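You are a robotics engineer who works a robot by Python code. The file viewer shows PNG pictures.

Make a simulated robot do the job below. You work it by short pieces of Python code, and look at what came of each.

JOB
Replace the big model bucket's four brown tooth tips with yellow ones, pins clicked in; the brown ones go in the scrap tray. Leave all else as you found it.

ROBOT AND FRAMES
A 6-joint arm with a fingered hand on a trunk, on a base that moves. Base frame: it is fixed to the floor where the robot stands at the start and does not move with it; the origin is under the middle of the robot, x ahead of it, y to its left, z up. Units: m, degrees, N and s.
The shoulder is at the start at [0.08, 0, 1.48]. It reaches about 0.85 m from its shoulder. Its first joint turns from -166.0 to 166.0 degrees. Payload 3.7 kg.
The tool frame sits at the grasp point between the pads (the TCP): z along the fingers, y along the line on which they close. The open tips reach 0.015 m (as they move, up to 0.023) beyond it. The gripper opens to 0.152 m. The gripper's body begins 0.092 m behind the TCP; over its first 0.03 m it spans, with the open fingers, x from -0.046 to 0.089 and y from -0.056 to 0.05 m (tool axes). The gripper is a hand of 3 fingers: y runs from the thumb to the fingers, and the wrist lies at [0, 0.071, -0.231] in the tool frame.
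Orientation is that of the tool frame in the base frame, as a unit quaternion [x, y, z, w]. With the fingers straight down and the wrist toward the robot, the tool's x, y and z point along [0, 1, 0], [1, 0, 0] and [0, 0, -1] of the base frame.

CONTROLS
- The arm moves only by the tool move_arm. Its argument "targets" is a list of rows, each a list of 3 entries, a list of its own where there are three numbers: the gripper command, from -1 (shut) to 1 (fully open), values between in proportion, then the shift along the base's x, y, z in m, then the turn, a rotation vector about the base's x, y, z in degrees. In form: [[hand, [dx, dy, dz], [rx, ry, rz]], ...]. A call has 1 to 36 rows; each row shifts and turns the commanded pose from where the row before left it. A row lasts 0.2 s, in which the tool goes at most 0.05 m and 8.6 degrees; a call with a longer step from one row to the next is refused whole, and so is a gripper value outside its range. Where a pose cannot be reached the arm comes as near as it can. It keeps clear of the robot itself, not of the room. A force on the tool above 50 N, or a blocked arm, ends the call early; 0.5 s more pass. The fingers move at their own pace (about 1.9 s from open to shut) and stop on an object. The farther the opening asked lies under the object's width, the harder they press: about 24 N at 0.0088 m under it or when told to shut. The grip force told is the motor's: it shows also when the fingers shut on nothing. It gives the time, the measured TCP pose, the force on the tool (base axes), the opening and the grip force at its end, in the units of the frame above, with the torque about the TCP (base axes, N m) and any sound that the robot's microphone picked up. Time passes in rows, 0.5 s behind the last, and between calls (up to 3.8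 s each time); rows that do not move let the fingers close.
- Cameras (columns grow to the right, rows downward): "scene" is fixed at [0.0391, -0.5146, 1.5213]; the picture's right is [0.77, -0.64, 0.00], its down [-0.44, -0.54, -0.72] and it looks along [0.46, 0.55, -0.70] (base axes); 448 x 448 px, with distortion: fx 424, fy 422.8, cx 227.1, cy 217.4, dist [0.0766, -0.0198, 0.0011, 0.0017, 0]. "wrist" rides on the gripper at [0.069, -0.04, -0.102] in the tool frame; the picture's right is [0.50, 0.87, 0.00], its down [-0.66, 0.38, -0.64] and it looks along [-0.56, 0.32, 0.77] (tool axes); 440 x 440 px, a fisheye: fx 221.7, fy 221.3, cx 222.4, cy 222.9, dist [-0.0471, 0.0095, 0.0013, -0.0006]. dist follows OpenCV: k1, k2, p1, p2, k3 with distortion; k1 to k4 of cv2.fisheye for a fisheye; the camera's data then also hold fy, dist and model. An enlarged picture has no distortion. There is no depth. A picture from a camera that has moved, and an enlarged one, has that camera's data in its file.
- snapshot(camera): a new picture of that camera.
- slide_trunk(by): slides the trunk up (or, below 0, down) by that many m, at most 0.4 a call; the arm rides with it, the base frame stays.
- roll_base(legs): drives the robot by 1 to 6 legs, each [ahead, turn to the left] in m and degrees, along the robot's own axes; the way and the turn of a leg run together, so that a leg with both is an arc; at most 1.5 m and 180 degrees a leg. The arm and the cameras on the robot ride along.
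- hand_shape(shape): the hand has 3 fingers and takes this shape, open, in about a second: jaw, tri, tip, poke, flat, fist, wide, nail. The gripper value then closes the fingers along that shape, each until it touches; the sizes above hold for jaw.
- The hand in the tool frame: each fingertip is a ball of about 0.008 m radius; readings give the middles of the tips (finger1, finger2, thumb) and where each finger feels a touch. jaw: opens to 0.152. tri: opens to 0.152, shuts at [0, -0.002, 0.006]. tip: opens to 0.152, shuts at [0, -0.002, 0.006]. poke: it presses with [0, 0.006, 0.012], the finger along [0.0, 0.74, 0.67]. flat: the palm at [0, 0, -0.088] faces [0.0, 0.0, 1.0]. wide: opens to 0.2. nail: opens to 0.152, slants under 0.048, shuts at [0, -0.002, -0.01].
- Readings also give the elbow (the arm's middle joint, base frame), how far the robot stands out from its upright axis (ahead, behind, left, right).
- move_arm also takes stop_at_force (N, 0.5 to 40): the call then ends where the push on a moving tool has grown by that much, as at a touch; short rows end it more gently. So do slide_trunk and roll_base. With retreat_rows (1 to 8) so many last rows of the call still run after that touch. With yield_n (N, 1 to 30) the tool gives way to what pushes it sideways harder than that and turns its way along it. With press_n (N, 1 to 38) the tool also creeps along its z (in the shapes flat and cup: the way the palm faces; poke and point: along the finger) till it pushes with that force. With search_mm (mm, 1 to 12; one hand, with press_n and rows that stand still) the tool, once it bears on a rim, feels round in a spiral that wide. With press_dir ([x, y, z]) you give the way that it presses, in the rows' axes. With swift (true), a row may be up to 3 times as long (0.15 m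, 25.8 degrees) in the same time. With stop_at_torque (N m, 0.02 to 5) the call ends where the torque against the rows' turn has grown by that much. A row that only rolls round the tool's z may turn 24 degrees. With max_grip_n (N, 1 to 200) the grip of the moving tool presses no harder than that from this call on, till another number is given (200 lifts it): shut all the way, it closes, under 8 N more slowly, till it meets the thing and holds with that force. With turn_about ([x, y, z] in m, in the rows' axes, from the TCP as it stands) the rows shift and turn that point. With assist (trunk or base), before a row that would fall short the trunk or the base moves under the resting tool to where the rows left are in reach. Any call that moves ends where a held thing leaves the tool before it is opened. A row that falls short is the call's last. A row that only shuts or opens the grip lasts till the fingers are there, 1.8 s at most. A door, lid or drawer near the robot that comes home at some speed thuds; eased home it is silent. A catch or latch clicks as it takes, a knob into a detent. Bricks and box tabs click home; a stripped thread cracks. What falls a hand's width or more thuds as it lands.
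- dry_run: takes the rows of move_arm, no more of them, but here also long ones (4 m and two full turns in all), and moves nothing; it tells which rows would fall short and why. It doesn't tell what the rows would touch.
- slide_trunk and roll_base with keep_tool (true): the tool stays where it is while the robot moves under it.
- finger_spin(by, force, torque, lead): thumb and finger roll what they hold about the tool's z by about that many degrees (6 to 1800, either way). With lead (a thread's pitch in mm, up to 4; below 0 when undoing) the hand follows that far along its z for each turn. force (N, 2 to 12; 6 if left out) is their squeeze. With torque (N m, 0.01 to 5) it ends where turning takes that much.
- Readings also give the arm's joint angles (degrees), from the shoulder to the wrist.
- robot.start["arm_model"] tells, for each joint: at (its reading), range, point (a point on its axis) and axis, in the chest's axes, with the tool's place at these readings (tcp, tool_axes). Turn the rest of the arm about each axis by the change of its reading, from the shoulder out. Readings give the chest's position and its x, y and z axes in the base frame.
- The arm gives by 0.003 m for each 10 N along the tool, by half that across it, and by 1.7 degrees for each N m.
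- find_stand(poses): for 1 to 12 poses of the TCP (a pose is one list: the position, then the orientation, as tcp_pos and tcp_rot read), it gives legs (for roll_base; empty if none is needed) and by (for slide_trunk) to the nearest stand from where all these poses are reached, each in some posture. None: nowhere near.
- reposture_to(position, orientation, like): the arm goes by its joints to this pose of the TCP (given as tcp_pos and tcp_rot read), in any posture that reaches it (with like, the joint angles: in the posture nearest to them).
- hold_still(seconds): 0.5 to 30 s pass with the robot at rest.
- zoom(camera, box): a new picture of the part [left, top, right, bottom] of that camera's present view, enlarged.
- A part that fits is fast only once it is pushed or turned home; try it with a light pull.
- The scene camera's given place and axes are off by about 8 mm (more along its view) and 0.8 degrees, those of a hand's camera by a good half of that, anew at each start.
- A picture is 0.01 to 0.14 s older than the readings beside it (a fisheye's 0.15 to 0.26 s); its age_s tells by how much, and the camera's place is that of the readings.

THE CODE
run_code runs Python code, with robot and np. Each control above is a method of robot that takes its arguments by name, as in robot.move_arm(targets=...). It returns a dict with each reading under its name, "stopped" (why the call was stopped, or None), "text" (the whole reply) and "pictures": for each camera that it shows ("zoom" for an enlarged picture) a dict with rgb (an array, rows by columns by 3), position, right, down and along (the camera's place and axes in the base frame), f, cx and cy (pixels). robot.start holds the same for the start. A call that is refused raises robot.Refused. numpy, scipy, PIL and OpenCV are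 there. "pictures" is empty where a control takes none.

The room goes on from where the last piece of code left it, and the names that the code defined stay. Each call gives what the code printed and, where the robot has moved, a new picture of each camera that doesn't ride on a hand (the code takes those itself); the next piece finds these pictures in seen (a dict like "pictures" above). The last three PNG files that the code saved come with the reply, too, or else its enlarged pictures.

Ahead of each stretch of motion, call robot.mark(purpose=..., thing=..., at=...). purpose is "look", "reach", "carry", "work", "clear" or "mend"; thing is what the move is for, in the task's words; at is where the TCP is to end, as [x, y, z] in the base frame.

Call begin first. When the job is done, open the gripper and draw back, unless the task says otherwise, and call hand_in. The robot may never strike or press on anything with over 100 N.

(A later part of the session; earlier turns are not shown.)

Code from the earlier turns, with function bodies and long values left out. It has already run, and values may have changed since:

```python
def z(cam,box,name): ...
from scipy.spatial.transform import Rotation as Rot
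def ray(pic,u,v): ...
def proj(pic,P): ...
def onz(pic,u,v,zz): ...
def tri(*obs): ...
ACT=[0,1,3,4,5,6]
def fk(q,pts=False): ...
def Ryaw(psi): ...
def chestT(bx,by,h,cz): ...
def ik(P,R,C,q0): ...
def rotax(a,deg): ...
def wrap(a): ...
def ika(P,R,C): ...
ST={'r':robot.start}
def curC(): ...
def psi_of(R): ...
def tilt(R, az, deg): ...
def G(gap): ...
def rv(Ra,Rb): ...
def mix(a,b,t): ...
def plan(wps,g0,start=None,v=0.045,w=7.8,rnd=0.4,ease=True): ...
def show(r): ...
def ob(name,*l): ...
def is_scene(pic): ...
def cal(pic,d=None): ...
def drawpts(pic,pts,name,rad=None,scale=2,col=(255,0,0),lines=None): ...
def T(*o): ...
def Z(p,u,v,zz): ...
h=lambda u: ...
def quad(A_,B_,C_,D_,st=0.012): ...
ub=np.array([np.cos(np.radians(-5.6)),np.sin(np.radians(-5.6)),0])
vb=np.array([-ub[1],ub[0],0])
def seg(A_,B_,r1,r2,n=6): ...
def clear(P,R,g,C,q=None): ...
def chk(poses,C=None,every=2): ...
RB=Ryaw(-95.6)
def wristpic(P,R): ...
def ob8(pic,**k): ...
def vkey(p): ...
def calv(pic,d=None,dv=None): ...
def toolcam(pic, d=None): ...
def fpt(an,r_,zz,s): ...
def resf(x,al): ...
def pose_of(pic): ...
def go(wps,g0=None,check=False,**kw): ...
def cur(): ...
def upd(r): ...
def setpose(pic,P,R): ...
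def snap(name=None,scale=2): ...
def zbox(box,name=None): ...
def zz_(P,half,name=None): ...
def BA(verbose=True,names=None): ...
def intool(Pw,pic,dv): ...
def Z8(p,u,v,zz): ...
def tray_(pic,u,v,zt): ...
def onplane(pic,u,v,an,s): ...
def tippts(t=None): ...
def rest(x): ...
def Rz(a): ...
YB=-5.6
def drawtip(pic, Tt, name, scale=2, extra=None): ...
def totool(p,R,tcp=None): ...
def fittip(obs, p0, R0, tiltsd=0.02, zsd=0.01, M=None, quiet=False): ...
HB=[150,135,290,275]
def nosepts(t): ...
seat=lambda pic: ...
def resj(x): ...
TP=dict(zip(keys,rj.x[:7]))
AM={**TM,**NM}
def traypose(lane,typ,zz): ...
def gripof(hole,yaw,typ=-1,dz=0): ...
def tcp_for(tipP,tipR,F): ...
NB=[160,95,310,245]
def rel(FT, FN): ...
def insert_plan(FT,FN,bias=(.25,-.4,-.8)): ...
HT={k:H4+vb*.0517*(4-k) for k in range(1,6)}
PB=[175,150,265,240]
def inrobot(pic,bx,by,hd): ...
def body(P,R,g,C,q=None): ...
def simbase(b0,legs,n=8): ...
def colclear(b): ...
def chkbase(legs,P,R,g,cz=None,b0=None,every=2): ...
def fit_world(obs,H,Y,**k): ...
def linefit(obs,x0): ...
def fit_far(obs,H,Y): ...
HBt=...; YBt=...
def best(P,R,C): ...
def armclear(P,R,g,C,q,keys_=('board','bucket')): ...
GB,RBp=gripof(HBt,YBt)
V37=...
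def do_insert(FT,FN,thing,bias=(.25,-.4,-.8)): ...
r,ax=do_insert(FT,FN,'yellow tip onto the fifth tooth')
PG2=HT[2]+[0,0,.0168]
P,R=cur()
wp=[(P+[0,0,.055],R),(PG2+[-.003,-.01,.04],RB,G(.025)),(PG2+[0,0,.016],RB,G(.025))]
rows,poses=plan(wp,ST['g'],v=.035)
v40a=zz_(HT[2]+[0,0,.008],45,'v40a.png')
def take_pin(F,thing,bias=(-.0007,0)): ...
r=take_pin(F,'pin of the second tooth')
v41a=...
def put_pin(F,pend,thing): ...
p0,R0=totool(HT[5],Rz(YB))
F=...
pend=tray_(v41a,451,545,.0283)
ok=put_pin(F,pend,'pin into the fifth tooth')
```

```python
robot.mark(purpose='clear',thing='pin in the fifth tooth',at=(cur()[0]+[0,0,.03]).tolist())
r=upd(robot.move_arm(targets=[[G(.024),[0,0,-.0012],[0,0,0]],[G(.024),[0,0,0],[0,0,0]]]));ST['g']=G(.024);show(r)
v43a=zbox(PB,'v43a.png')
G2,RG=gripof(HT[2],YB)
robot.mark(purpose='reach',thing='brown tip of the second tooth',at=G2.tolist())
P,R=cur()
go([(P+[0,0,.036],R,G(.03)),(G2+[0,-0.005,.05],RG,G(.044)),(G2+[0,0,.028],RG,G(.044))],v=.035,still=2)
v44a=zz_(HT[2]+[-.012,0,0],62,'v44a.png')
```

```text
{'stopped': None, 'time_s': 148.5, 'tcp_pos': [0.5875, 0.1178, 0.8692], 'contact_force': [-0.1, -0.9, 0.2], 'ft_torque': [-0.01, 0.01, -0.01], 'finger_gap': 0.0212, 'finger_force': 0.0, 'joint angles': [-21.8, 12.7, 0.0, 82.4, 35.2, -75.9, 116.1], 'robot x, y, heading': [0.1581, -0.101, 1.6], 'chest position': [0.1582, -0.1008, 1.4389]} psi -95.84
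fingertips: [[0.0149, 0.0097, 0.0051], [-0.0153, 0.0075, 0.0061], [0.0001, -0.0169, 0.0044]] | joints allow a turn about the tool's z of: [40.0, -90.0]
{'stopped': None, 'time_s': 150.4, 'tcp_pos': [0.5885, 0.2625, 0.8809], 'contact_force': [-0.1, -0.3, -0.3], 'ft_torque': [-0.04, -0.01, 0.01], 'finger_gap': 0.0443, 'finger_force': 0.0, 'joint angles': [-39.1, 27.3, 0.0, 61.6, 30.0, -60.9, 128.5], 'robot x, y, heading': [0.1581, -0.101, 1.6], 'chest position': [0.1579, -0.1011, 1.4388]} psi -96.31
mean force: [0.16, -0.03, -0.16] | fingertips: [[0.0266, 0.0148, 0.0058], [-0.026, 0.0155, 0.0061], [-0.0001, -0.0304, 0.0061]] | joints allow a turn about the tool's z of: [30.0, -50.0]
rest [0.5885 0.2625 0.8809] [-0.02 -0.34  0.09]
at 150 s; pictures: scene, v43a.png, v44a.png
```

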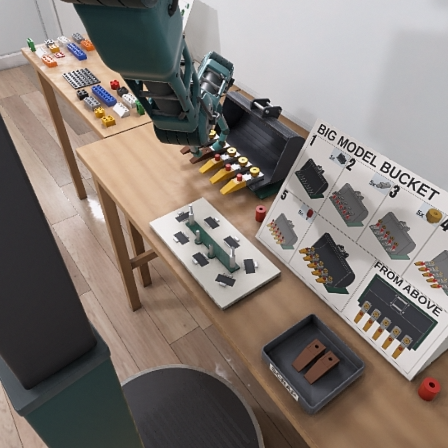

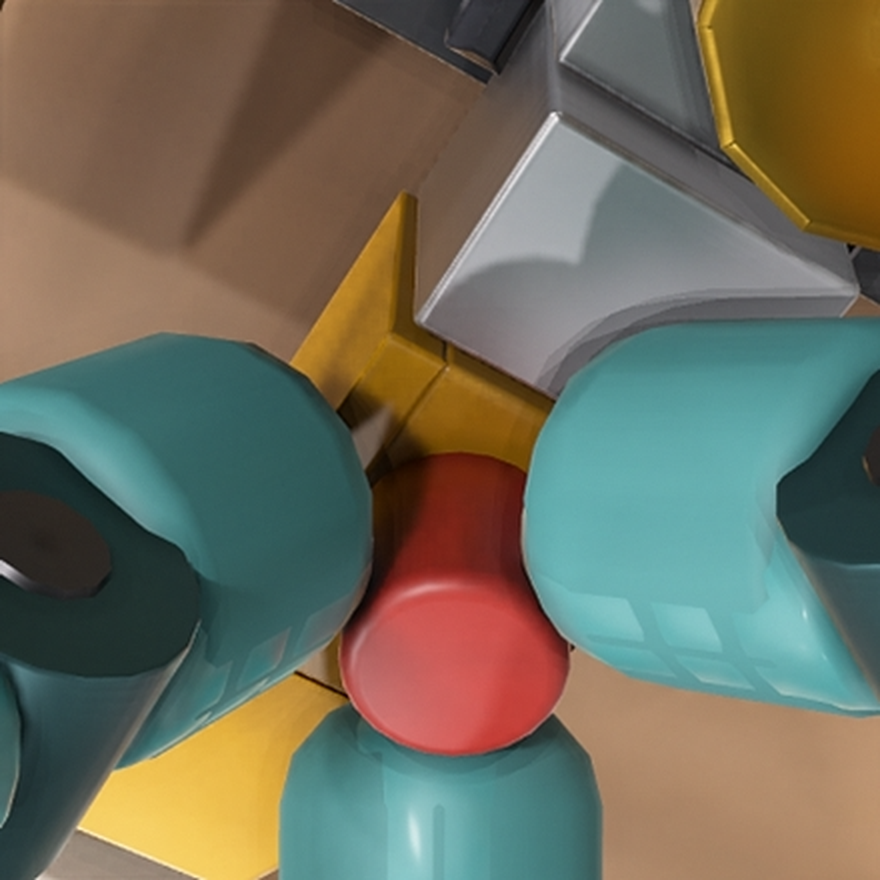

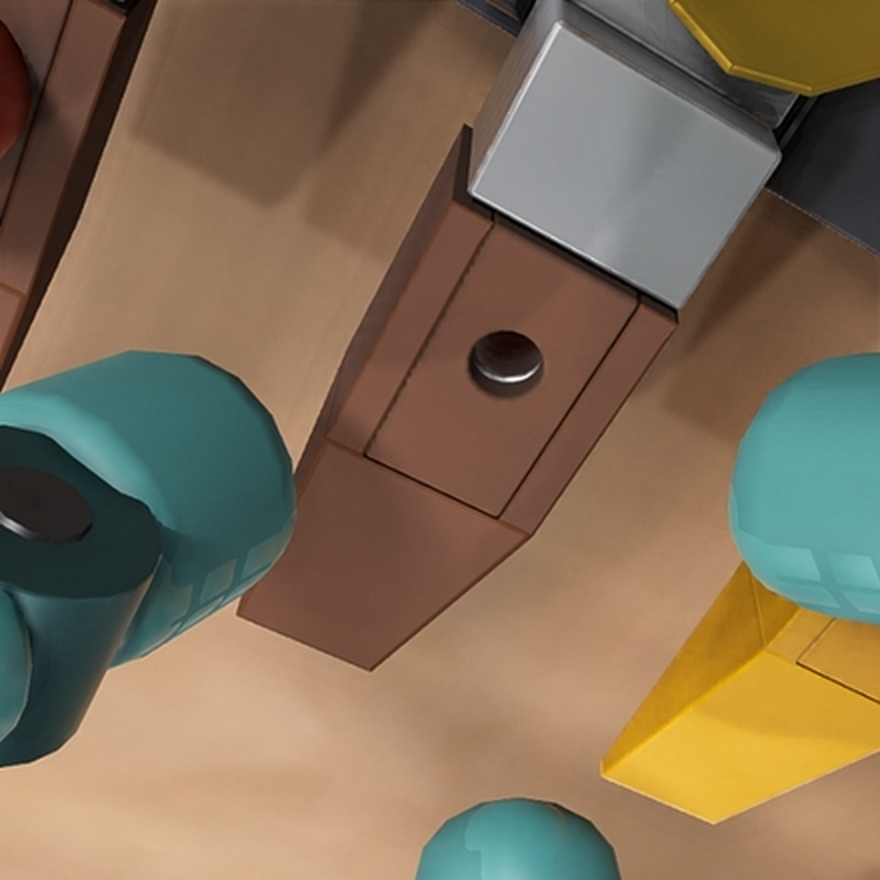

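```python
def take_brown(F,thing):
    P,R=cur();d=F[0]-[.0135,-.0095,-.0012]
    r=go([(P+R@[d[0],d[1],.010],R),(P+R@d,R)],v=.006,stop_at_force=3)
    if r['stopped']: return None
    r=upd(robot.move_arm(targets=[[-1,[0,0,0],[0,0,0]]],max_grip_n=18));ST['g']=-1;show(r)
    P,R=cur();side=np.clip(np.array(r['contact_force'])@vb*.0003,-.0015,.0015)
    robot.mark(purpose='work',thing=thing,at=(P-ub*.033).tolist())
    rows=[[-1,(-ub*.003+vb*side).tolist(),[0,0,0]]]+[[-1,(-ub*.005).tolist(),[0,0,0]]]*6
    r=upd(robot.move_arm(targets=rows,stop_at_force=20));show(r);return r
p0,R0=totool(HT[2],Rz(YB));print(p0*1000)
F=fittip([(v44a,dict(hole=(506,364),rtL=(454,201),rtR=(679,321),mtL=(326,438),mtR=(531,538),ptL=(236,615),ptR=(372,672),rbL=(466,123),bL=(469,191),bR=(679,310),cL=(557,21),cR=(782,153)))],p0,R0,tiltsd=.01,zsd=.001,M=AM)
r=take_brown(F,'brown tip of the second tooth')
v45a=zbox(NB,'v45a.png')
print('browns',Z(seen['scene'],330,358,.82),Z(seen['scene'],319,346,.82))
for lane in(.041,-.044):
  for az in(-50,-25,0):
    Pd,Rd=traypose(lane,-1,.85)
    print(lane,az,[(t_,round(best(Pd,tilt(Rd,az,t_),curC())[0][0])) for t_ in(15,20,25,30)])
```

```text
[13.385  -9.2427 28.4838]
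pos mm [14.77 -9.77 27.8 ] ypr [ 1.1  -1.63  0.01] sd [0.13 0.09 0.35] [0.3  0.22 0.12] res [ 0.9  0.2 -0.3 -1.7 -0.2  0.8  0.1  0.2  1.  -1.   0.2  0.2 -0.4  0.3 -0.4  0.5 -0.8  0.6 -0.2 -0.8  1.3 -0.9 -1.   1.2  0.1  3.4 -0.7]
{'stopped': None, 'time_s': 152.3, 'tcp_pos': [0.5894, 0.2625, 0.8512], 'contact_force': [-1.1, 0.2, 0.1], 'ft_torque': [-0.02, 0.01, 0.02], 'finger_gap': 0.0443, 'finger_force': 0.1, 'joint angles': [-39.0, 29.2, 0.0, 51.5, 32.8, -54.0, 123.3], 'robot x, y, heading': [0.1581, -0.101, 1.6], 'chest position': [0.1581, -0.1008, 1.4388]} psi -96.31
fingertips: [[0.0266, 0.0148, 0.0058], [-0.026, 0.0155, 0.0061], [-0.0001, -0.0304, 0.0061]] | joints allow a turn about the tool's z of: [30.0, -30.0]
rest [0.5894 0.2625 0.8512] [0. 0. 0.]
{'stopped': None, 'time_s': 153.7, 'tcp_pos': [0.5893, 0.2622, 0.8512], 'contact_force': [0.0, 1.0, 0.5], 'ft_torque': [0.01, 0.02, -0.03], 'finger_gap': 0.0287, 'finger_force': 18.3, 'joint angles': [-38.9, 29.2, 0.0, 51.6, 32.8, -54.0, 123.3], 'robot x, y, heading': [0.1581, -0.101, 1.6], 'chest position': [0.158, -0.1008, 1.4388]} psi -96.31
mean force: [-0.19, 0.2, 0.18] | fingertips: [[0.0162, 0.0087, 0.0055], [-0.0152, 0.0085, 0.0056], [-0.0006, -0.0268, 0.0059]] | touch: [[0.0155, 0.0026, 0.0063], [-0.0147, 0.0019, 0.0063], [0.0002, -0.0195, 0.0057]] | joints allow a turn about the tool's z of: [30.0, -30.0]
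{'stopped': None, 'time_s': 155.8, 'tcp_pos': [0.5581, 0.267, 0.8528], 'contact_force': [0.7, -0.3, -0.3], 'ft_torque': [-0.04, -0.01, 0.0], 'finger_gap': 0.0292, 'finger_force': 18.2, 'joint angles': [-42.2, 24.1, 0.0, 60.7, 29.8, -55.7, 129.2], 'robot x, y, heading': [0.1581, -0.101, 1.6], 'chest position': [0.1581, -0.1006, 1.4388]} psi -96.31
fingertips: [[0.0105, 0.0062, 0.0037], [-0.0098, 0.007, 0.0029], [-0.0003, -0.0287, 0.0057]] | touch: [[0.0101, 0.0, 0.0054], [-0.0096, 0.0, 0.0056], [0.0002, -0.0231, 0.0055]] | joints allow a turn about the tool's z of: [30.0, -50.0]
browns [ 0.4149 -0.3359  0.82  ] [ 0.4171 -0.3086  0.82  ]
0.041 -50 [(15, 1), (20, 6), (25, 11), (30, 17)]
0.041 -25 [(15, -3), (20, 0), (25, 2), (30, 5)]
0.041 0 [(15, -8), (20, -7), (25, -7), (30, -7)]
-0.044 -50 [(15, -1), (20, 2), (25, 7), (30, 11)]
-0.044 -25 [(15, -5), (20, -2), (25, 0), (30, 2)]
-0.044 0 [(15, -8), (20, -8), (25, -7), (30, -7)]
at 156 s; pictures: scene, v45a.png
```

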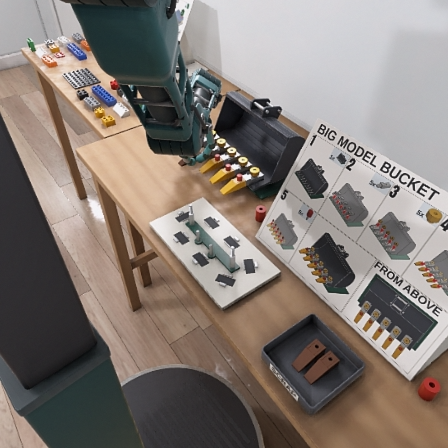

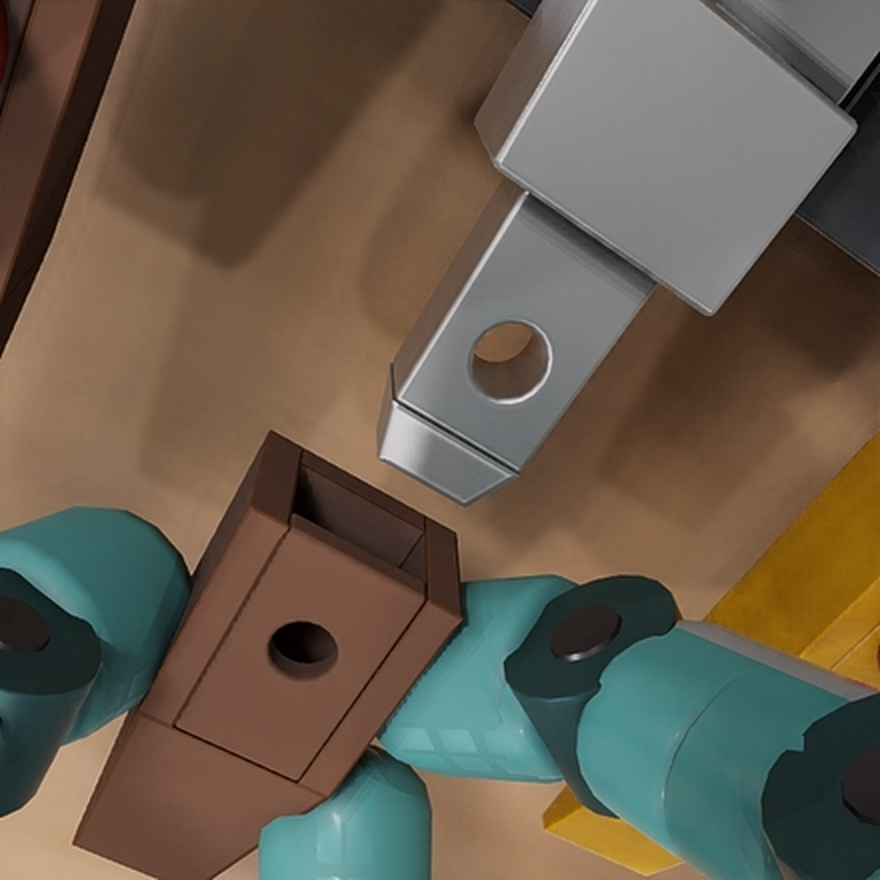

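```python
Pd,Rd=traypose(.041,-1,.848);Rd=tilt(Rd,-55,20);Pd[1]-=.001
wp=[([.545,.255,.915],Ryaw(-98)),([.495,-.01,.915],Ryaw(-108)),([.455,-.17,.905],tilt(Ryaw(-106),-30,12)),(Pd+[.008,.02,.04],tilt(Ryaw(-100),-55,22)),(Pd,Rd)]
rows,poses=plan(wp,-1);chk(poses,every=2);t=robot.dry_run(targets=rows)['text'];print(t[:300])
if t.startswith('every'):
    robot.mark(purpose='carry',thing='brown tip to the scrap tray',at=Pd.tolist())
    go(wp)
    r=upd(robot.move_arm(targets=[[G(.042),[0,0,0],[0,0,0]]]));ST['g']=G(.042);show(r)
    V46=snap('v46.png')
```

```text
0 [0.553 0.262 0.876] psi -97 D 0.537 (38, [-42, 22, 70, 28, -61, 134]) [(0.069, 'bucket', 'cam'), (0.158, 'stand', 'finger')]
2 [0.535 0.2   0.915] psi -100 D 0.468 (33, [-38, 12, 93, 26, -74, 139]) [(0.088, 'bucket', 'cam'), (0.121, 'stand', 'finger')]
4 [0.518 0.113 0.915] psi -103 D 0.42 (35, [-27, 1, 107, 29, -80, 134]) [(0.077, 'stand', 'finger'), (0.099, 'bucket', 'cam')]
6 [0.502 0.026 0.915] psi -106 D 0.385 (29, [-12, -8, 116, 34, -86, 124]) [(0.051, 'board', 'finger'), (0.083, 'stand', 'finger')]
8 [ 0.482 -0.06   0.912] psi -107 D 0.363 (22, [7, -14, 121, 38, -93, 107]) [(0.047, 'board', 'cam'), (0.051, 'stand', 'finger')]
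10 [ 0.461 -0.146  0.906] psi -106 D 0.358 (13, [31, -18, 123, 39, -102, 83]) [(0.072, 'board', 'cam'), (0.077, 'stand', 'finger')]
12 [ 0.428 -0.228  0.895] psi -104 D 0.367 (7, [50, -18, 121, 33, -108, 58]) [(0.096, 'board', 'cam'), (0.11, 'stand', 'finger')]
14 [ 0.404 -0.283  0.86 ] psi -98 D 0.406 (7, [61, -14, 111, 25, -108, 38]) [(0.098, 'board', 'cam'), (0.152, 'stand', 'finger')]
15 [ 0.401 -0.289  0.848] psi -96 D 0.42 (7, [62, -13, 107, 24, -108, 35]) [(0.095, 'board', 'cam'), (0.156, 'stand', 'cam')]
every row is in reach
fingertips at the last pose, as now bent (base frame): [[0.411, -0.297, 0.848], [0.391, -0.296, 0.843], [0.405, -0.264, 0.834]]
{'stopped': None, 'time_s': 159.4, 'tcp_pos': [0.4013, -0.2883, 0.8474], 'contact_force': [-0.6, 0.3, -0.8], 'ft_torque': [-0.02, -0.01, 0.0], 'finger_gap': 0.0308, 'finger_force': 18.1, 'joint angles': [61.4, -12.6, 0.0, 107.1, 24.2, -108.0, 35.1], 'robot x, y, heading': [0.1581, -0.101, 1.6], 'chest position': [0.158, -0.1011, 1.4388]} psi -96.28
fingertips: [[0.0105, 0.0062, 0.0037], [-0.0098, 0.007, 0.0029], [0.0, -0.0272, 0.0052]] | touch: [[0.0095, 0.001, 0.0055], [-0.0103, 0.0005, 0.0048], [-0.0006, -0.0213, 0.005]] | joints allow a turn about the tool's z of: [120.0, -30.0]
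rest [ 0.4013 -0.2883  0.8474] [ 0.03  0.12 -0.05]
{'stopped': None, 'time_s': 160.8, 'tcp_pos': [0.4012, -0.2885, 0.8478], 'contact_force': [0.4, 0.1, 0.3], 'ft_torque': [0.01, 0.02, 0.0], 'finger_gap': 0.0425, 'finger_force': 0.1, 'joint angles': [61.3, -12.6, 0.0, 107.2, 24.2, -108.0, 35.2], 'robot x, y, heading': [0.1581, -0.101, 1.6], 'chest position': [0.1579, -0.1011, 1.4388]} psi -96.4
mean force: [-0.05, -0.32, 0.05] | fingertips: [[0.0156, 0.009, 0.0029], [-0.0148, 0.0088, 0.0031], [-0.0001, -0.0327, 0.0054]] | touch: [-, -, [-0.0015, -0.0407, 0.0083]] | joints allow a turn about the tool's z of: [120.0, -30.0]
at 161 s; pictures: scene, v46.png
```

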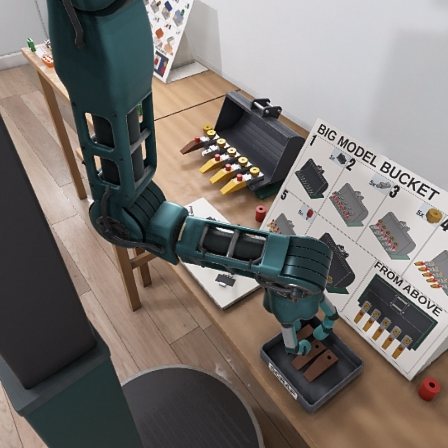

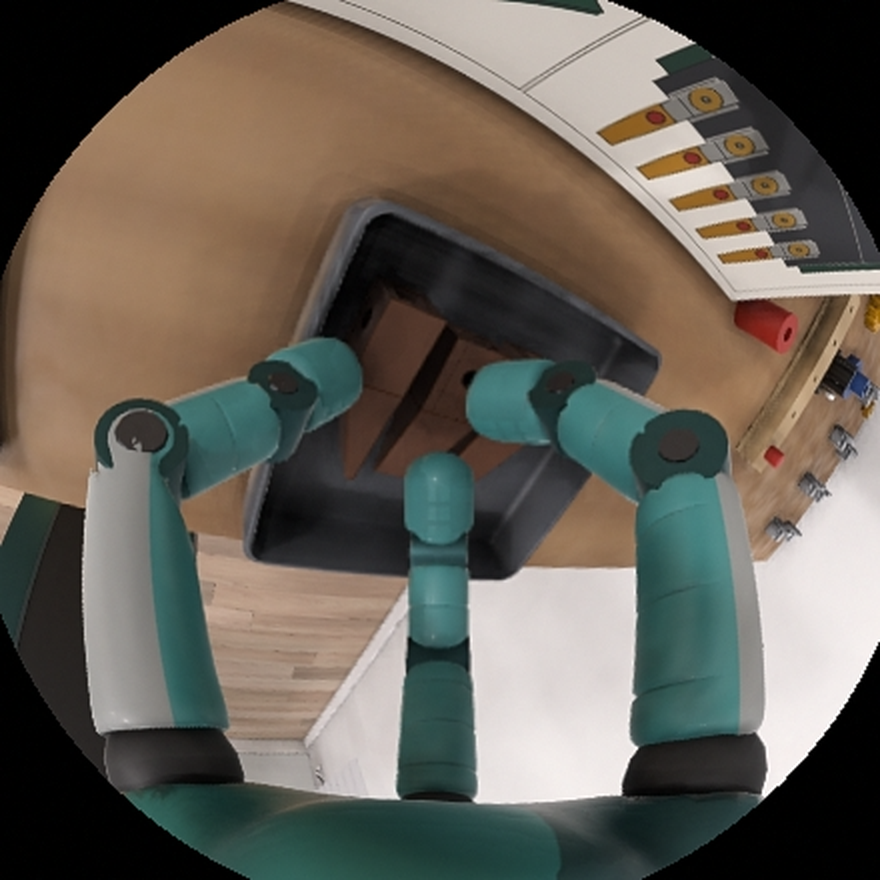

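```python
b0=ST['r']['robot x, y, heading'];legsB=[[.178,-2]]
bB=simbase(b0,legsB)[-1];print(bB,colclear(bB))
for cz in(1.44,1.48):
    C=chestT(*bB,cz);print('cz',cz)
    for zz,t_ in((1.15,32),(1.08,26),(1.0,18),(.95,14),(.9,10),(.87,7),(.85,6),(.8157,6)):
        Pg=np.array([GB[0]-(zz-.8157)*.08,GB[1],zz]);Rg=tilt(gripof(HBt,YBt)[1],-3,t_);s,D=best(Pg,Rg,C)
        print('  ',zz,round(D,3),(round(s[0]),s[1][ACT].round().tolist(),round(armclear(Pg,Rg,-.4,C,s[1]),3),clear(Pg,Rg,G(.044),C,s[1])) if s else None)
```

```text
(np.float64(0.33608134498477793), np.float64(-0.09913611558063502), -0.3999999999999999) (np.float64(0.021), np.float64(0.287))
cz 1.44
   1.15 0.328 (-15, [1.0, 24.0, 130.0, -50.0, -130.0, -93.0], np.float64(0.046), [(0.046, 'board', 'fore'), (0.07, 'wall', 'finger')])
   1.08 0.374 (-9, [1.0, 19.0, 119.0, -44.0, -124.0, -85.0], np.float64(0.055), [(0.055, 'board', 'fore'), (0.057, 'wall', 'finger')])
   1.0 0.439 (-2, [2.0, 18.0, 102.0, -40.0, -117.0, -77.0], np.float64(0.041), [(0.041, 'board', 'fore'), (0.042, 'wall', 'finger')])
   0.95 0.481 (4, [2.0, 19.0, 90.0, -38.0, -111.0, -72.0], np.float64(0.025), [(0.025, 'board', 'fore'), (0.034, 'wall', 'finger')])
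   0.9 0.525 (11, [2.0, 22.0, 74.0, -36.0, -104.0, -67.0], np.float64(0.012), [(0.012, 'board', 'fore'), (0.026, 'wall', 'finger')])
   0.87 0.554 (15, [2.0, 26.0, 62.0, -36.0, -100.0, -63.0], np.float64(0.012), [(0.012, 'board', 'fore'), (0.021, 'wall', 'finger')])
   0.85 0.571 (20, [2.0, 28.0, 53.0, -35.0, -95.0, -60.0], np.float64(0.013), [(0.013, 'board', 'fore'), (0.018, 'wall', 'finger')])
   0.8157 0.595 (30, [2.0, 33.0, 36.0, -35.0, -85.0, -53.0], np.float64(0.021), [(0.015, 'wall', 'finger'), (0.021, 'board', 'fore')])
cz 1.48
   1.15 0.34 (-10, [1.0, 18.0, 127.0, -45.0, -125.0, -86.0], np.float64(0.085), [(0.07, 'wall', 'finger'), (0.085, 'board', 'fore')])
   1.08 0.391 (-3, [1.0, 15.0, 115.0, -41.0, -118.0, -78.0], np.float64(0.086), [(0.057, 'wall', 'finger'), (0.065, 'board', 'cam')])
   1.0 0.46 (5, [2.0, 16.0, 96.0, -38.0, -110.0, -71.0], np.float64(0.065), [(0.042, 'board', 'cam'), (0.042, 'wall', 'finger')])
   0.95 0.503 (11, [2.0, 18.0, 82.0, -36.0, -104.0, -67.0], np.float64(0.05), [(0.034, 'wall', 'finger'), (0.05, 'board', 'fore')])
   0.9 0.549 (18, [2.0, 23.0, 64.0, -35.0, -97.0, -61.0], np.float64(0.04), [(0.026, 'wall', 'finger'), (0.04, 'board', 'fore')])
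   0.87 0.58 (24, [2.0, 28.0, 48.0, -35.0, -91.0, -57.0], np.float64(0.045), [(0.021, 'wall', 'finger'), (0.045, 'board', 'fore')])
   0.85 0.597 (31, [2.0, 33.0, 35.0, -35.0, -84.0, -52.0], np.float64(0.055), [(0.018, 'wall', 'finger'), (0.055, 'board', 'fore')])
   0.8157 0.622 None
at 161 s; pictures: none, as the robot has not moved
```

```python
from scipy.interpolate import PchipInterpolator
def full(q6): q=np.zeros(7);q[ACT]=q6;return q
def planj(qs,C,g0,g1=None,start=None,end=None,v=.045,w=7.8):
    qs=np.array(qs,float);L=np.r_[0,np.cumsum(np.linalg.norm(np.diff(qs,axis=0)*[1,1,1,.5,.7,.5],axis=1))]
    f=PchipInterpolator(L,qs,axis=0);ts=np.linspace(0,L[-1],200);Ts=[C@fk(full(f(t))) for t in ts]
    P0,R0=start or cur();P1,R1=end or (Ts[-1][:3,3],Ts[-1][:3,:3]);g1=g0 if g1 is None else g1
    dP0,dP1=P0-Ts[0][:3,3],P1-Ts[-1][:3,3];dR0,dR1=rv(Ts[0][:3,:3],R0),rv(Ts[-1][:3,:3],R1)
    D=[]
    for k,Tm in enumerate(Ts):
        u=k/199;D.append((Tm[:3,3]+dP0*(1-u)+dP1*u,Rot.from_rotvec(dR0*(1-u)+dR1*u).as_matrix()@Tm[:3,:3],g0+(g1-g0)*u))
    s=np.r_[0,np.cumsum([max(np.linalg.norm(b_[0]-a_[0])/v,np.degrees(np.linalg.norm(rv(a_[1],b_[1])))/w,1e-9) for a_,b_ in zip(D[:-1],D[1:])])]
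    n=int(np.ceil(s[-1]+1.45));wt=np.ones(n);wt[0]=.55;wt[-1]=.3;wt[-2]=.7;poses=[]
    for x in np.cumsum(wt)/wt.sum()*s[-1]:
        k=int(np.clip(np.searchsorted(s,x),1,199));poses.append(mix(D[k-1],D[k],np.clip((x-s[k-1])/(s[k]-s[k-1]),0,1)))
    rows=[];a_=D[0]
    for b_ in poses: rows.append([float(b_[2]),(b_[0]-a_[0]).tolist(),np.degrees(rv(a_[1],b_[1])).tolist()]);a_=b_
    return rows,poses
def run(rows,still=0,**kw):
    rows=rows+[[rows[-1][0],[0,0,0],[0,0,0]]]*still
    for i in range(0,len(rows),36):
        r=upd(robot.move_arm(targets=rows[i:i+36],**kw))
        if r['stopped']: break
    ST['g']=rows[-1][0];show(r);return r
def qof(P,R,C): return best(np.array(P,float),R,C)[0][1][ACT]
CB=chestT(*bB,1.48);C0=chestT(*b0,1.48)
RB0=gripof(HBt,YBt)[1]
PhB,RhB=np.array([.86,-.175,1.16]),tilt(RB0,-8,50)
qh=qof(PhB,RhB,CB);print(qh)
P,R=cur();Ps=P+[0,0,.041];q0=qof(Ps,R,C0);print(q0)
rowsU,posesU=planj([q0,[42,-12,130,12,-110,0],[18,2,132,-22,-110,-50],qh],C0,ST['g'],G(.044),start=(Ps,R));chk(posesU,C0)
_=chkbase(legsB,posesU[-1][0],posesU[-1][1],-.4,cz=1.48)
```

```text
[  -2.8482   10.7605  128.7626  -44.5854 -107.4044  -68.0533]
[  61.7087  -12.7594  107.065    24.0991 -107.8169   34.8487]
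0 [ 0.412 -0.293  0.9  ] psi -94 D 0.411 (7, [60, -13, 109, 24, -108, 33]) [(0.103, 'board', 'finger'), (0.16, 'stand', 'finger')]
2 [ 0.449 -0.302  0.944] psi -84 D 0.382 (6, [56, -13, 117, 22, -109, 25]) [(0.092, 'board', 'finger'), (0.179, 'stand', 'finger')]
4 [ 0.481 -0.301  0.985] psi -73 D 0.354 (6, [51, -13, 124, 19, -109, 16]) [(0.086, 'board', 'finger'), (0.196, 'small', 'finger')]
6 [ 0.509 -0.29   1.018] psi -58 D 0.333 (5, [46, -12, 128, 15, -110, 7]) [(0.08, 'board', 'finger'), (0.212, 'stand', 'finger')]
8 [ 0.53  -0.27   1.032] psi -40 D 0.325 (5, [40, -12, 130, 10, -110, -4]) [(0.071, 'board', 'finger'), (0.206, 'stand', 'cam')]
10 [ 0.553 -0.259  1.046] psi -17 D 0.322 (5, [35, -10, 131, 4, -110, -15]) [(0.061, 'board', 'finger'), (0.206, 'stand', 'cam')]
12 [ 0.577 -0.253  1.064] psi 7 D 0.32 (5, [30, -6, 131, -3, -110, -26]) [(0.051, 'board', 'finger'), (0.216, 'stand', 'cam')]
14 [ 0.601 -0.248  1.086] psi 29 D 0.318 (5, [25, -2, 132, -12, -110, -38]) [(0.043, 'board', 'finger'), (0.235, 'stand', 'cam')]
16 [ 0.627 -0.235  1.11 ] psi 46 D 0.318 (5, [18, 2, 132, -22, -110, -49]) [(0.04, 'board', 'finger'), (0.24, 'stand', 'fore')]
18 [ 0.654 -0.206  1.133] psi 59 D 0.321 (6, [9, 6, 131, -32, -109, -60]) [(0.046, 'board', 'finger'), (0.232, 'stand', 'fore')]
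20 [ 0.68  -0.167  1.155] psi 69 D 0.33 (7, [-1, 10, 129, -43, -108, -67]) [(0.068, 'board', 'finger'), (0.225, 'wall', 'finger')]
21 [ 0.684 -0.159  1.16 ] psi 70 D 0.332 (8, [-3, 11, 129, -45, -107, -68]) [(0.073, 'board', 'finger'), (0.221, 'wall', 'finger')]
q [  -3.   11.  129.  -45. -107.  -68.]
[ 0.158 -0.101  1.6  ] (np.float64(0.197), np.float64(0.327)) [ 0.684 -0.159  1.16 ] 70 [(0.072, 'board', 'finger'), (0.22, 'wall', 'finger')]
[ 0.203 -0.1    1.1  ] (np.float64(0.153), np.float64(0.312)) [ 0.728 -0.162  1.16 ] 70 [(0.084, 'board', 'finger'), (0.176, 'wall', 'finger')]
[ 0.247 -0.099  0.6  ] (np.float64(0.109), np.float64(0.3)) [ 0.772 -0.166  1.16 ] 69 [(0.077, 'board', 'cam'), (0.132, 'wall', 'finger')]
[ 0.292 -0.099  0.1  ] (np.float64(0.065), np.float64(0.292)) [ 0.816 -0.17   1.16 ] 69 [(0.078, 'board', 'cam'), (0.088, 'wall', 'finger')]
[ 0.336 -0.099 -0.4  ] (np.float64(0.021), np.float64(0.287)) [ 0.86  -0.175  1.16 ] 68 [(0.044, 'wall', 'finger'), (0.095, 'board', 'cam')]
at 161 s; pictures: none, as the robot has not moved
```

```python
print([ (Z8(V37,u,v,.798)[:2],round(.324+.051*Z8(V37,u,v,.798)[1],3)) for u,v in((60,467),(300,478),(520,484),(600,485),(728,480))])
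robot.mark(purpose='reach',thing='yellow tip behind the board',at=GB.tolist())
r=upd(robot.slide_trunk(by=.041));show(r)
rowsU,posesU=planj([q0,[42,-12,130,12,-110,0],[18,2,132,-22,-110,-50],qh],C0,ST['g'],G(.044),end=posesU[-1][:2])
t=robot.dry_run(targets=rowsU)['text'];print(t[:300])
if t.startswith('every'):
    r=run(rowsU)
    V47=snap('v47.png')
```

```text
[(array([0.3413, 0.3658]), np.float64(0.343)), (array([0.3284, 0.0867]), np.float64(0.328)), (array([ 0.318 , -0.0702]), np.float64(0.32)), (array([ 0.3135, -0.1308]), np.float64(0.317)), (array([ 0.3098, -0.2512]), np.float64(0.311))]
{'stopped': None, 'time_s': 161.9, 'tcp_pos': [0.4009, -0.2885, 0.8887], 'contact_force': [0.2, -0.6, 0.6], 'ft_torque': [0.02, 0.02, 0.02], 'finger_gap': 0.043, 'finger_force': 0.0, 'joint angles': [61.3, -12.7, 0.0, 107.1, 24.1, -107.9, 35.1], 'robot x, y, heading': [0.1581, -0.101, 1.6], 'chest position': [0.1572, -0.1009, 1.4796]} psi -96.28
fingertips: [[0.0248, 0.0142, 0.0063], [-0.0247, 0.014, 0.0063], [0.0004, -0.0291, 0.0062]]
every row is in reach
fingertips at the last pose, as now bent (base frame): [[0.68, -0.136, 1.142], [0.708, -0.157, 1.178], [0.68, -0.185, 1.148]]
{'stopped': None, 'time_s': 166.8, 'tcp_pos': [0.6849, -0.1589, 1.16], 'contact_force': [0.6, -0.3, 0.6], 'ft_torque': [0.01, 0.04, -0.04], 'finger_gap': 0.0419, 'finger_force': 0.1, 'joint angles': [-3.3, 10.8, 0.0, 128.7, -44.9, -107.5, -67.6], 'robot x, y, heading': [0.1581, -0.101, 1.6], 'chest position': [0.157, -0.1009, 1.4796]} psi 69.76
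fingertips: [[0.0245, 0.0153, 0.0056], [-0.0261, 0.0148, 0.0056], [0.0, -0.0299, 0.0068]] | joints allow a turn about the tool's z of: [10.0, -100.0]
at 167 s; pictures: scene, v47.png
```

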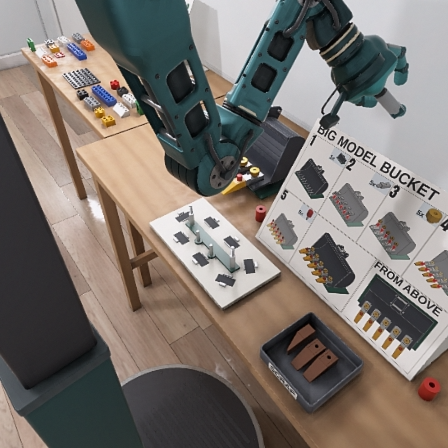

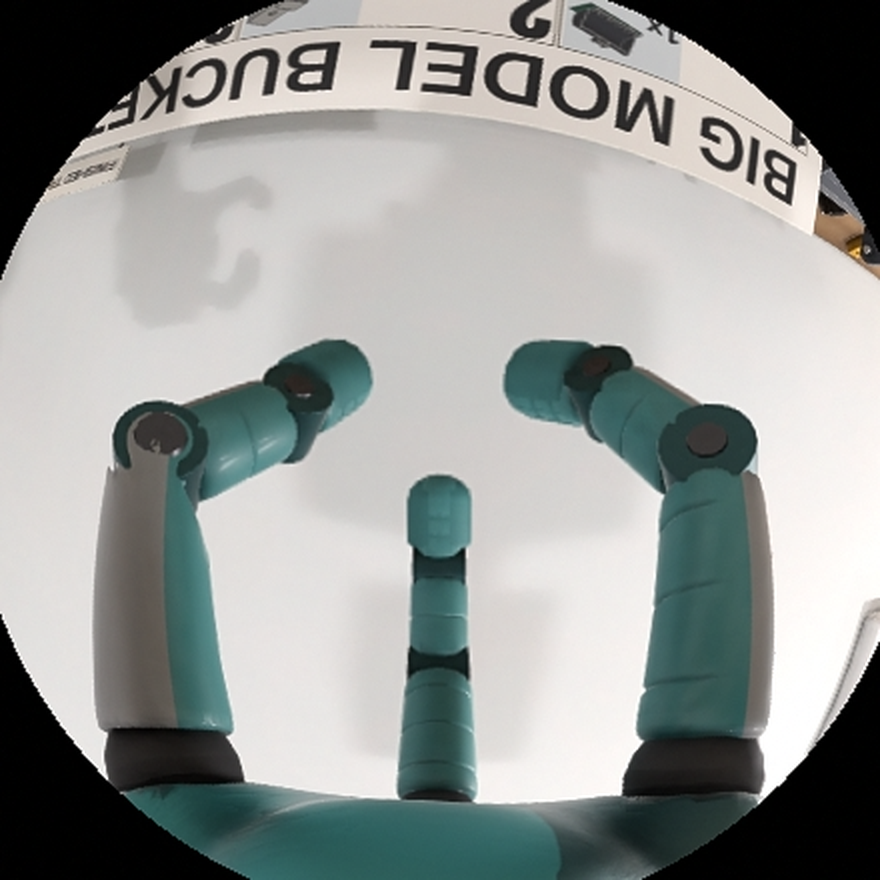

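```python
r=upd(robot.roll_base(legs=[[.175,-2]]));show(r);print(r['elbow'],r['stands out'])
V48=snap('v48.png')
wp=[([.845,-.177,1.06],tilt(RB0,-5,26)),([.845,-.178,.96],tilt(RB0,-3,13)),([.848,-.178,.90],tilt(RB0,-3,8))]
go(wp,check=1)
```

```text
{'stopped': None, 'time_s': 168.9, 'tcp_pos': [0.8568, -0.1762, 1.1602], 'contact_force': [-0.4, -0.1, 1.0], 'ft_torque': [0.0, 0.03, -0.03], 'finger_gap': 0.0419, 'finger_force': 0.1, 'joint angles': [-3.2, 10.8, 0.0, 128.7, -44.7, -107.5, -67.5], 'robot x, y, heading': [0.3346, -0.0996, -0.8], 'chest position': [0.3321, -0.0993, 1.4798]} psi 67.82
fingertips: [[0.0245, 0.0153, 0.0056], [-0.0261, 0.0148, 0.0056], [0.0, -0.0299, 0.0068]]
[0.51, -0.0934, 1.1525] [0.561, 0.268, 0.304, 0.304]
0 [ 0.855 -0.176  1.143] psi 67 D 0.344 (6, [-2, 12, 126, -44, -109, -69]) [(0.048, 'wall', 'finger'), (0.086, 'board', 'cam')]
1 [ 0.851 -0.177  1.11 ] psi 65 D 0.369 (3, [-1, 13, 120, -42, -112, -71]) [(0.05, 'wall', 'finger'), (0.074, 'board', 'cam')]
2 [ 0.847 -0.177  1.077] psi 64 D 0.398 (2, [0, 15, 113, -41, -113, -73]) [(0.047, 'wall', 'finger'), (0.062, 'board', 'cam')]
3 [ 0.845 -0.177  1.034] psi 63 D 0.437 (3, [0, 16, 102, -39, -112, -72]) [(0.041, 'wall', 'finger'), (0.05, 'board', 'cam')]
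4 [ 0.845 -0.178  0.99 ] psi 62 D 0.477 (6, [1, 18, 91, -38, -109, -70]) [(0.035, 'wall', 'finger'), (0.048, 'board', 'cam')]
5 [ 0.846 -0.178  0.945] psi 61 D 0.518 (11, [1, 21, 77, -36, -104, -66]) [(0.029, 'wall', 'finger'), (0.052, 'board', 'fore')]
6 [ 0.847 -0.178  0.913] psi 61 D 0.547 (16, [1, 24, 66, -36, -99, -63]) [(0.025, 'wall', 'finger'), (0.047, 'board', 'fore')]
7 [ 0.848 -0.178  0.9  ] psi 61 D 0.559 (18, [1, 26, 60, -35, -97, -61]) [(0.023, 'wall', 'finger'), (0.047, 'board', 'fore')]
8 every row is in reach
fingertips at the last pose, as now bent (base frame): [[0.834, -0.152, 0.891], [0.878, -0.177, 0.898], [0.834, -0.203, 0.891]]
at 169 s; pictures: scene, v48.png
```

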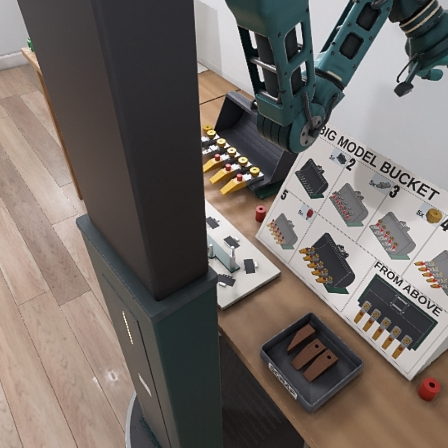

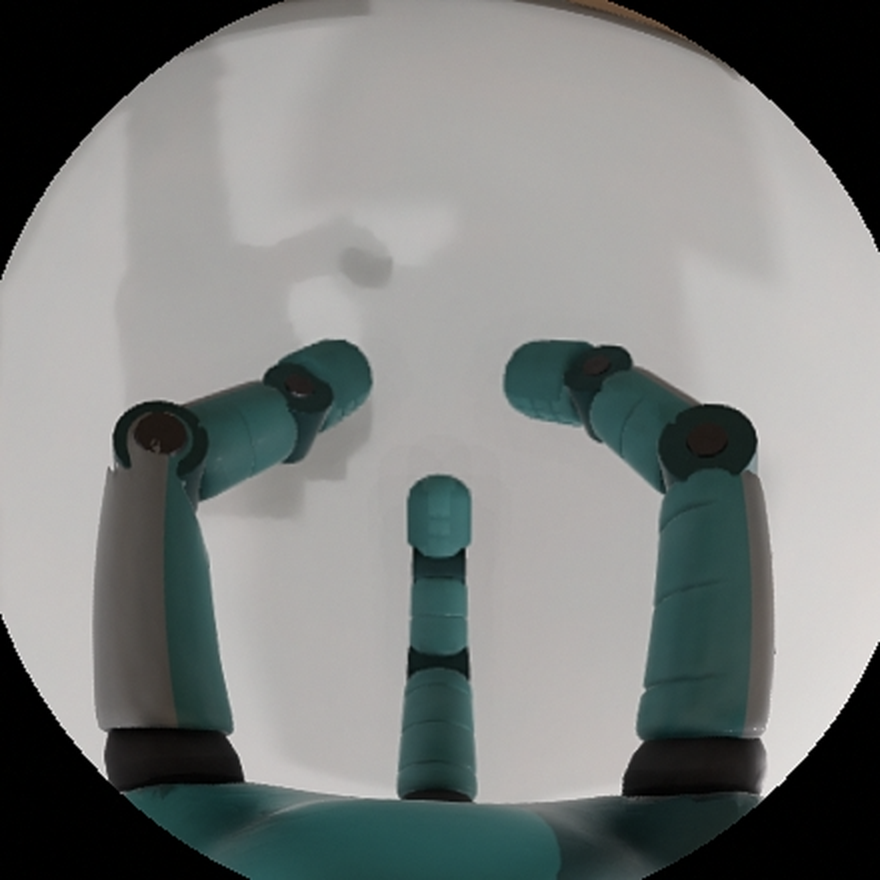

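```python
r=go(wp,still=2);print(r['elbow'],r['stands out'])
V49=snap('v49.png');v49a=zz_(HBt+Rz(YBt)@[-.025,0,-.005],55,'v49a.png')
```

```text
{'stopped': None, 'time_s': 171.0, 'tcp_pos': [0.8469, -0.1752, 0.898], 'contact_force': [0.7, 1.0, 0.3], 'ft_torque': [0.03, -0.01, 0.0], 'finger_gap': 0.0419, 'finger_force': 0.1, 'joint angles': [1.0, 25.4, 0.0, 60.3, -35.2, -97.1, -60.7], 'robot x, y, heading': [0.3345, -0.0996, -0.8], 'chest position': [0.3312, -0.0996, 1.4793]} psi 61.09
mean force: [0.04, 0.16, -0.67] | fingertips: [[0.0245, 0.0153, 0.0056], [-0.0261, 0.0148, 0.0056], [0.0, -0.0299, 0.0068]] | joints allow a turn about the tool's z of: [240.0, -100.0]
rest [ 0.8469 -0.1752  0.898 ] [ 0.03 -0.44 -0.17]
[0.5896, -0.1039, 1.1853] [0.58, 0.268, 0.304, 0.304]
at 171 s; pictures: scene, v49.png, v49a.png
```

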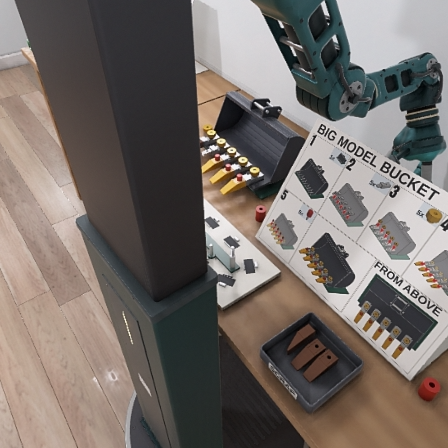

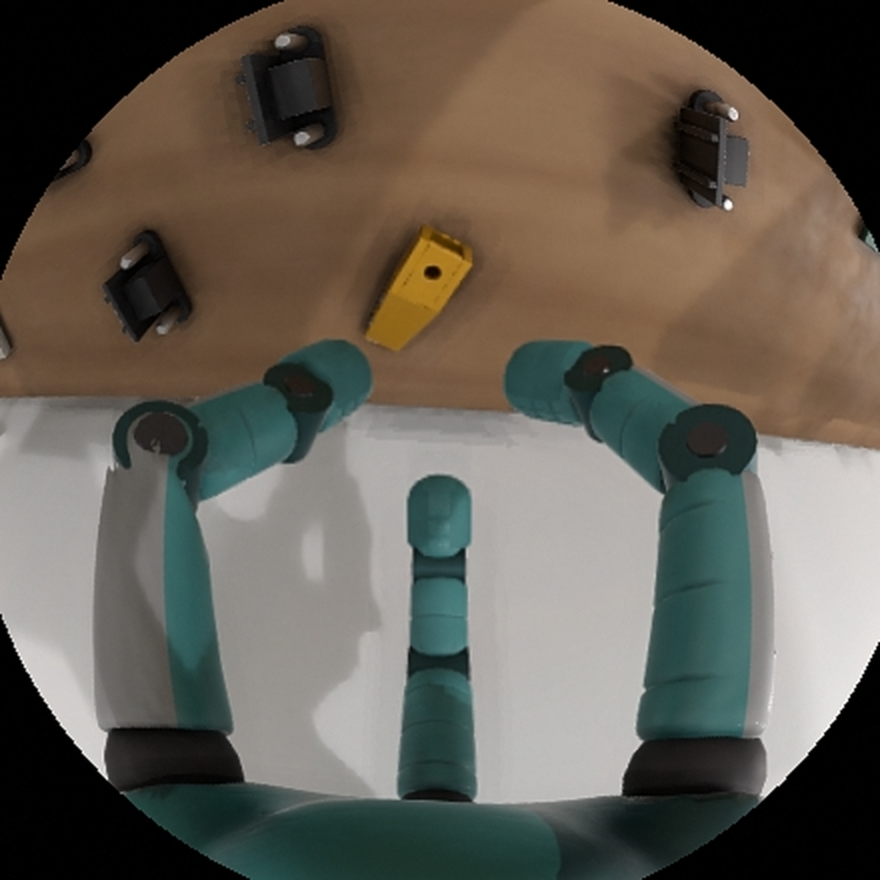

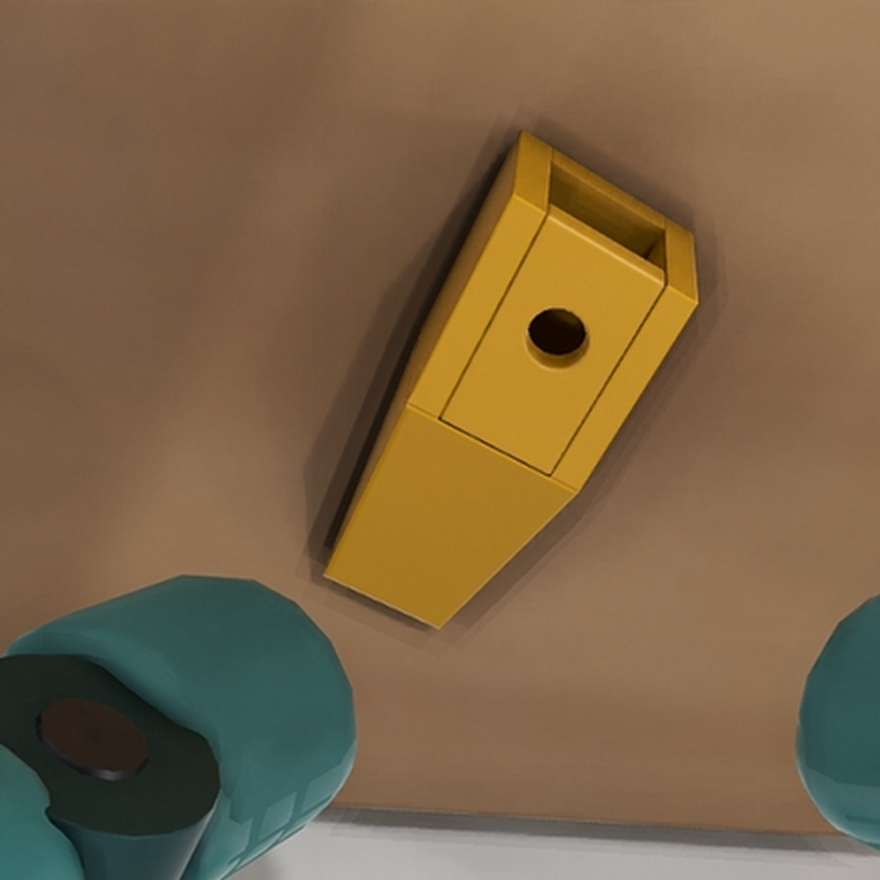

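```python
F,HBt,YBt=fit_world([(v49a,dict(hole=(558,338),rtL=(513,195),rtR=(698,302),rbL=(524,129),rbR=(694,231),mtL=(406,402),mtR=(580,490),ptL=(323,576),ptR=(438,630)))],HBt,YBt,tiltsd=.01,zsd=.003)
zt_=HBt[2]-TP['H'];print('edge',Z8(v49a,330,807,zt_),Z8(v49a,840,834,zt_),Z8(V49,0,397,zt_),Z8(V49,878,447,zt_))
GB,RB0=gripof(HBt,YBt);GB=GB+Rz(YBt)@[.002,0,0]
for t_ in(0,2,3,4,5,6):
    Rg=tilt(RB0,-3,t_);C=curC();C[2,3]=1.44;s,D=best(GB,Rg,C)
    S=body(GB,Rg,G(.044),C,s[1] if s else None);print(t_,round(D,3),{n:round(min(.946+.05*p[1]-p[0]-r_ for m,p,r_ in S if m==n),3) for n in('finger','palm')},round(armclear(GB,Rg,0,C,s[1]),3) if s else None)
```

```text
pos mm [ 18.14 -14.58  77.92] ypr [ 0.28 -7.03  3.66] sd [0.18 0.11 0.66] [0.34 0.28 0.17] res [-0.1  0.1  0.6 -1.7  0.4 -0.2 -1.3 -0.5 -0.3  1.4  0.6  1.  -0.9  1.5  0.1 -0.7  0.9 -0.9  0.  -1.  -0.6]
world [ 0.8356 -0.1797  0.8176] 151.33032501841072
edge [ 0.9252 -0.218   0.7997] [ 0.9284 -0.1332  0.7997] [ 0.9071 -0.5702  0.7997] [0.9435 0.2422 0.7997]
0 0.615 {'finger': np.float64(0.015), 'palm': np.float64(-0.003)} None
2 0.608 {'finger': np.float64(0.016), 'palm': np.float64(0.006)} None
3 0.605 {'finger': np.float64(0.017), 'palm': np.float64(0.01)} 0.047
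4 0.602 {'finger': np.float64(0.018), 'palm': np.float64(0.014)} 0.036
5 0.599 {'finger': np.float64(0.019), 'palm': np.float64(0.018)} 0.027
6 0.595 {'finger': np.float64(0.019), 'palm': np.float64(0.022)} 0.02
at 171 s; pictures: none, as the robot has not moved
```

```python
RBp=tilt(RB0,-3,4.5)
r=go([(np.r_[GB[:2],.866],RBp)],v=.02,still=2);print(r['elbow'],r['stands out'])
v50a=zz_(HBt+Rz(YBt)@[-.018,0,-.005],58,'v50a.png')
```

```text
{'stopped': None, 'time_s': 172.0, 'tcp_pos': [0.85, -0.1798, 0.8677], 'contact_force': [-0.2, 0.3, -0.3], 'ft_torque': [-0.04, 0.02, 0.01], 'finger_gap': 0.0419, 'finger_force': 0.0, 'joint angles': [1.6, 33.5, 0.0, 38.6, -34.8, -88.9, -55.7], 'robot x, y, heading': [0.3345, -0.0996, -0.8], 'chest position': [0.3309, -0.0996, 1.4793]} psi 60.86
mean force: [0.29, 0.2, -0.28] | fingertips: [[0.0245, 0.0153, 0.0056], [-0.0261, 0.0148, 0.0056], [0.0, -0.0299, 0.0068]] | joints allow a turn about the tool's z of: [20.0, -100.0]
rest [ 0.85   -0.1798  0.8677] [0.28 0.21 0.27]
[0.6313, -0.1112, 1.2138] [0.586, 0.268, 0.304, 0.304]
at 172 s; pictures: scene, v50a.png
```

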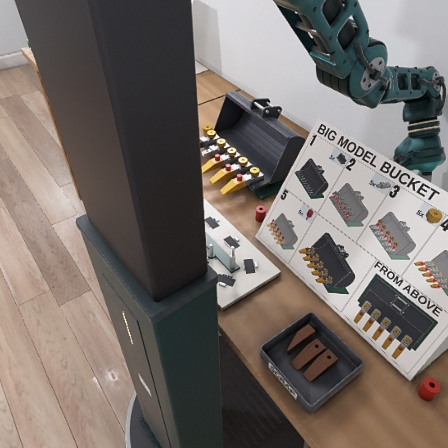

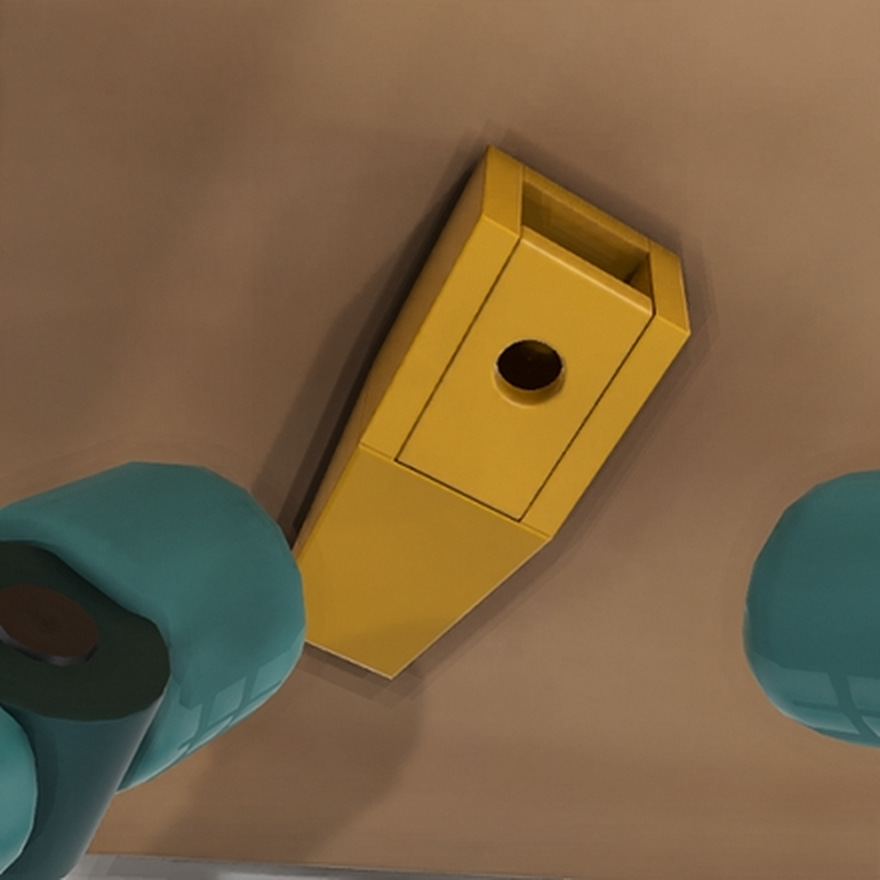

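```python
F,HBt,YBt=fit_world([(v50a,dict(hole=(529,373),rtL=(483,217),rtR=(691,334),rbL=(490,144),rbR=(680,255),mtL=(360,443),mtR=(552,538),ptR=(391,680)))],HBt,YBt,tiltsd=.01,zsd=.003)
GB,_=gripof(HBt,YBt,dz=.0008);GB=GB+Rz(YBt)@[.002,0,0];P,R=cur();print('off',(GB-P)*1000, Rz(-YBt)@(GB-P)*1000)
if abs((Rz(-YBt)@(GB-P))[1])<.0018:
    r=upd(robot.slide_trunk(by=-.044,stop_at_force=3));show(r);print(r['elbow'],r['stands out'])
    v51b=zbox(HB,'v51b.png')
```

```text
pos mm [15.74 -9.51 48.29] ypr [ 0.4  -3.51  2.14] sd [0.18 0.12 0.51] [0.32 0.28 0.17] res [ 1.   0.2  0.2 -1.4 -0.2 -0.3 -0.3 -0.1 -0.4  0.9 -0.4  0.8 -0.3  0.8  0.6 -1.2  0.  -0.4 -0.2]
world [ 0.8353 -0.1804  0.8182] 151.25180958788667
off [ -0.5488   1.3595 -49.231 ] [  1.135   -0.9279 -49.231 ]
{'stopped': None, 'time_s': 175.2, 'tcp_pos': [0.849, -0.1799, 0.8236], 'contact_force': [-0.2, 0.4, -0.5], 'ft_torque': [-0.01, -0.02, 0.0], 'finger_gap': 0.0419, 'finger_force': 0.0, 'joint angles': [1.6, 33.5, 0.0, 38.4, -34.8, -88.8, -55.7], 'robot x, y, heading': [0.3345, -0.0996, -0.8], 'chest position': [0.3339, -0.0996, 1.4362]} psi 60.85
fingertips: [[0.0245, 0.0153, 0.0056], [-0.0261, 0.0148, 0.0056], [0.0, -0.0299, 0.0068]]
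[0.6308, -0.1094, 1.1714] [0.587, 0.268, 0.304, 0.304]
at 175 s; pictures: scene, v51b.png
```

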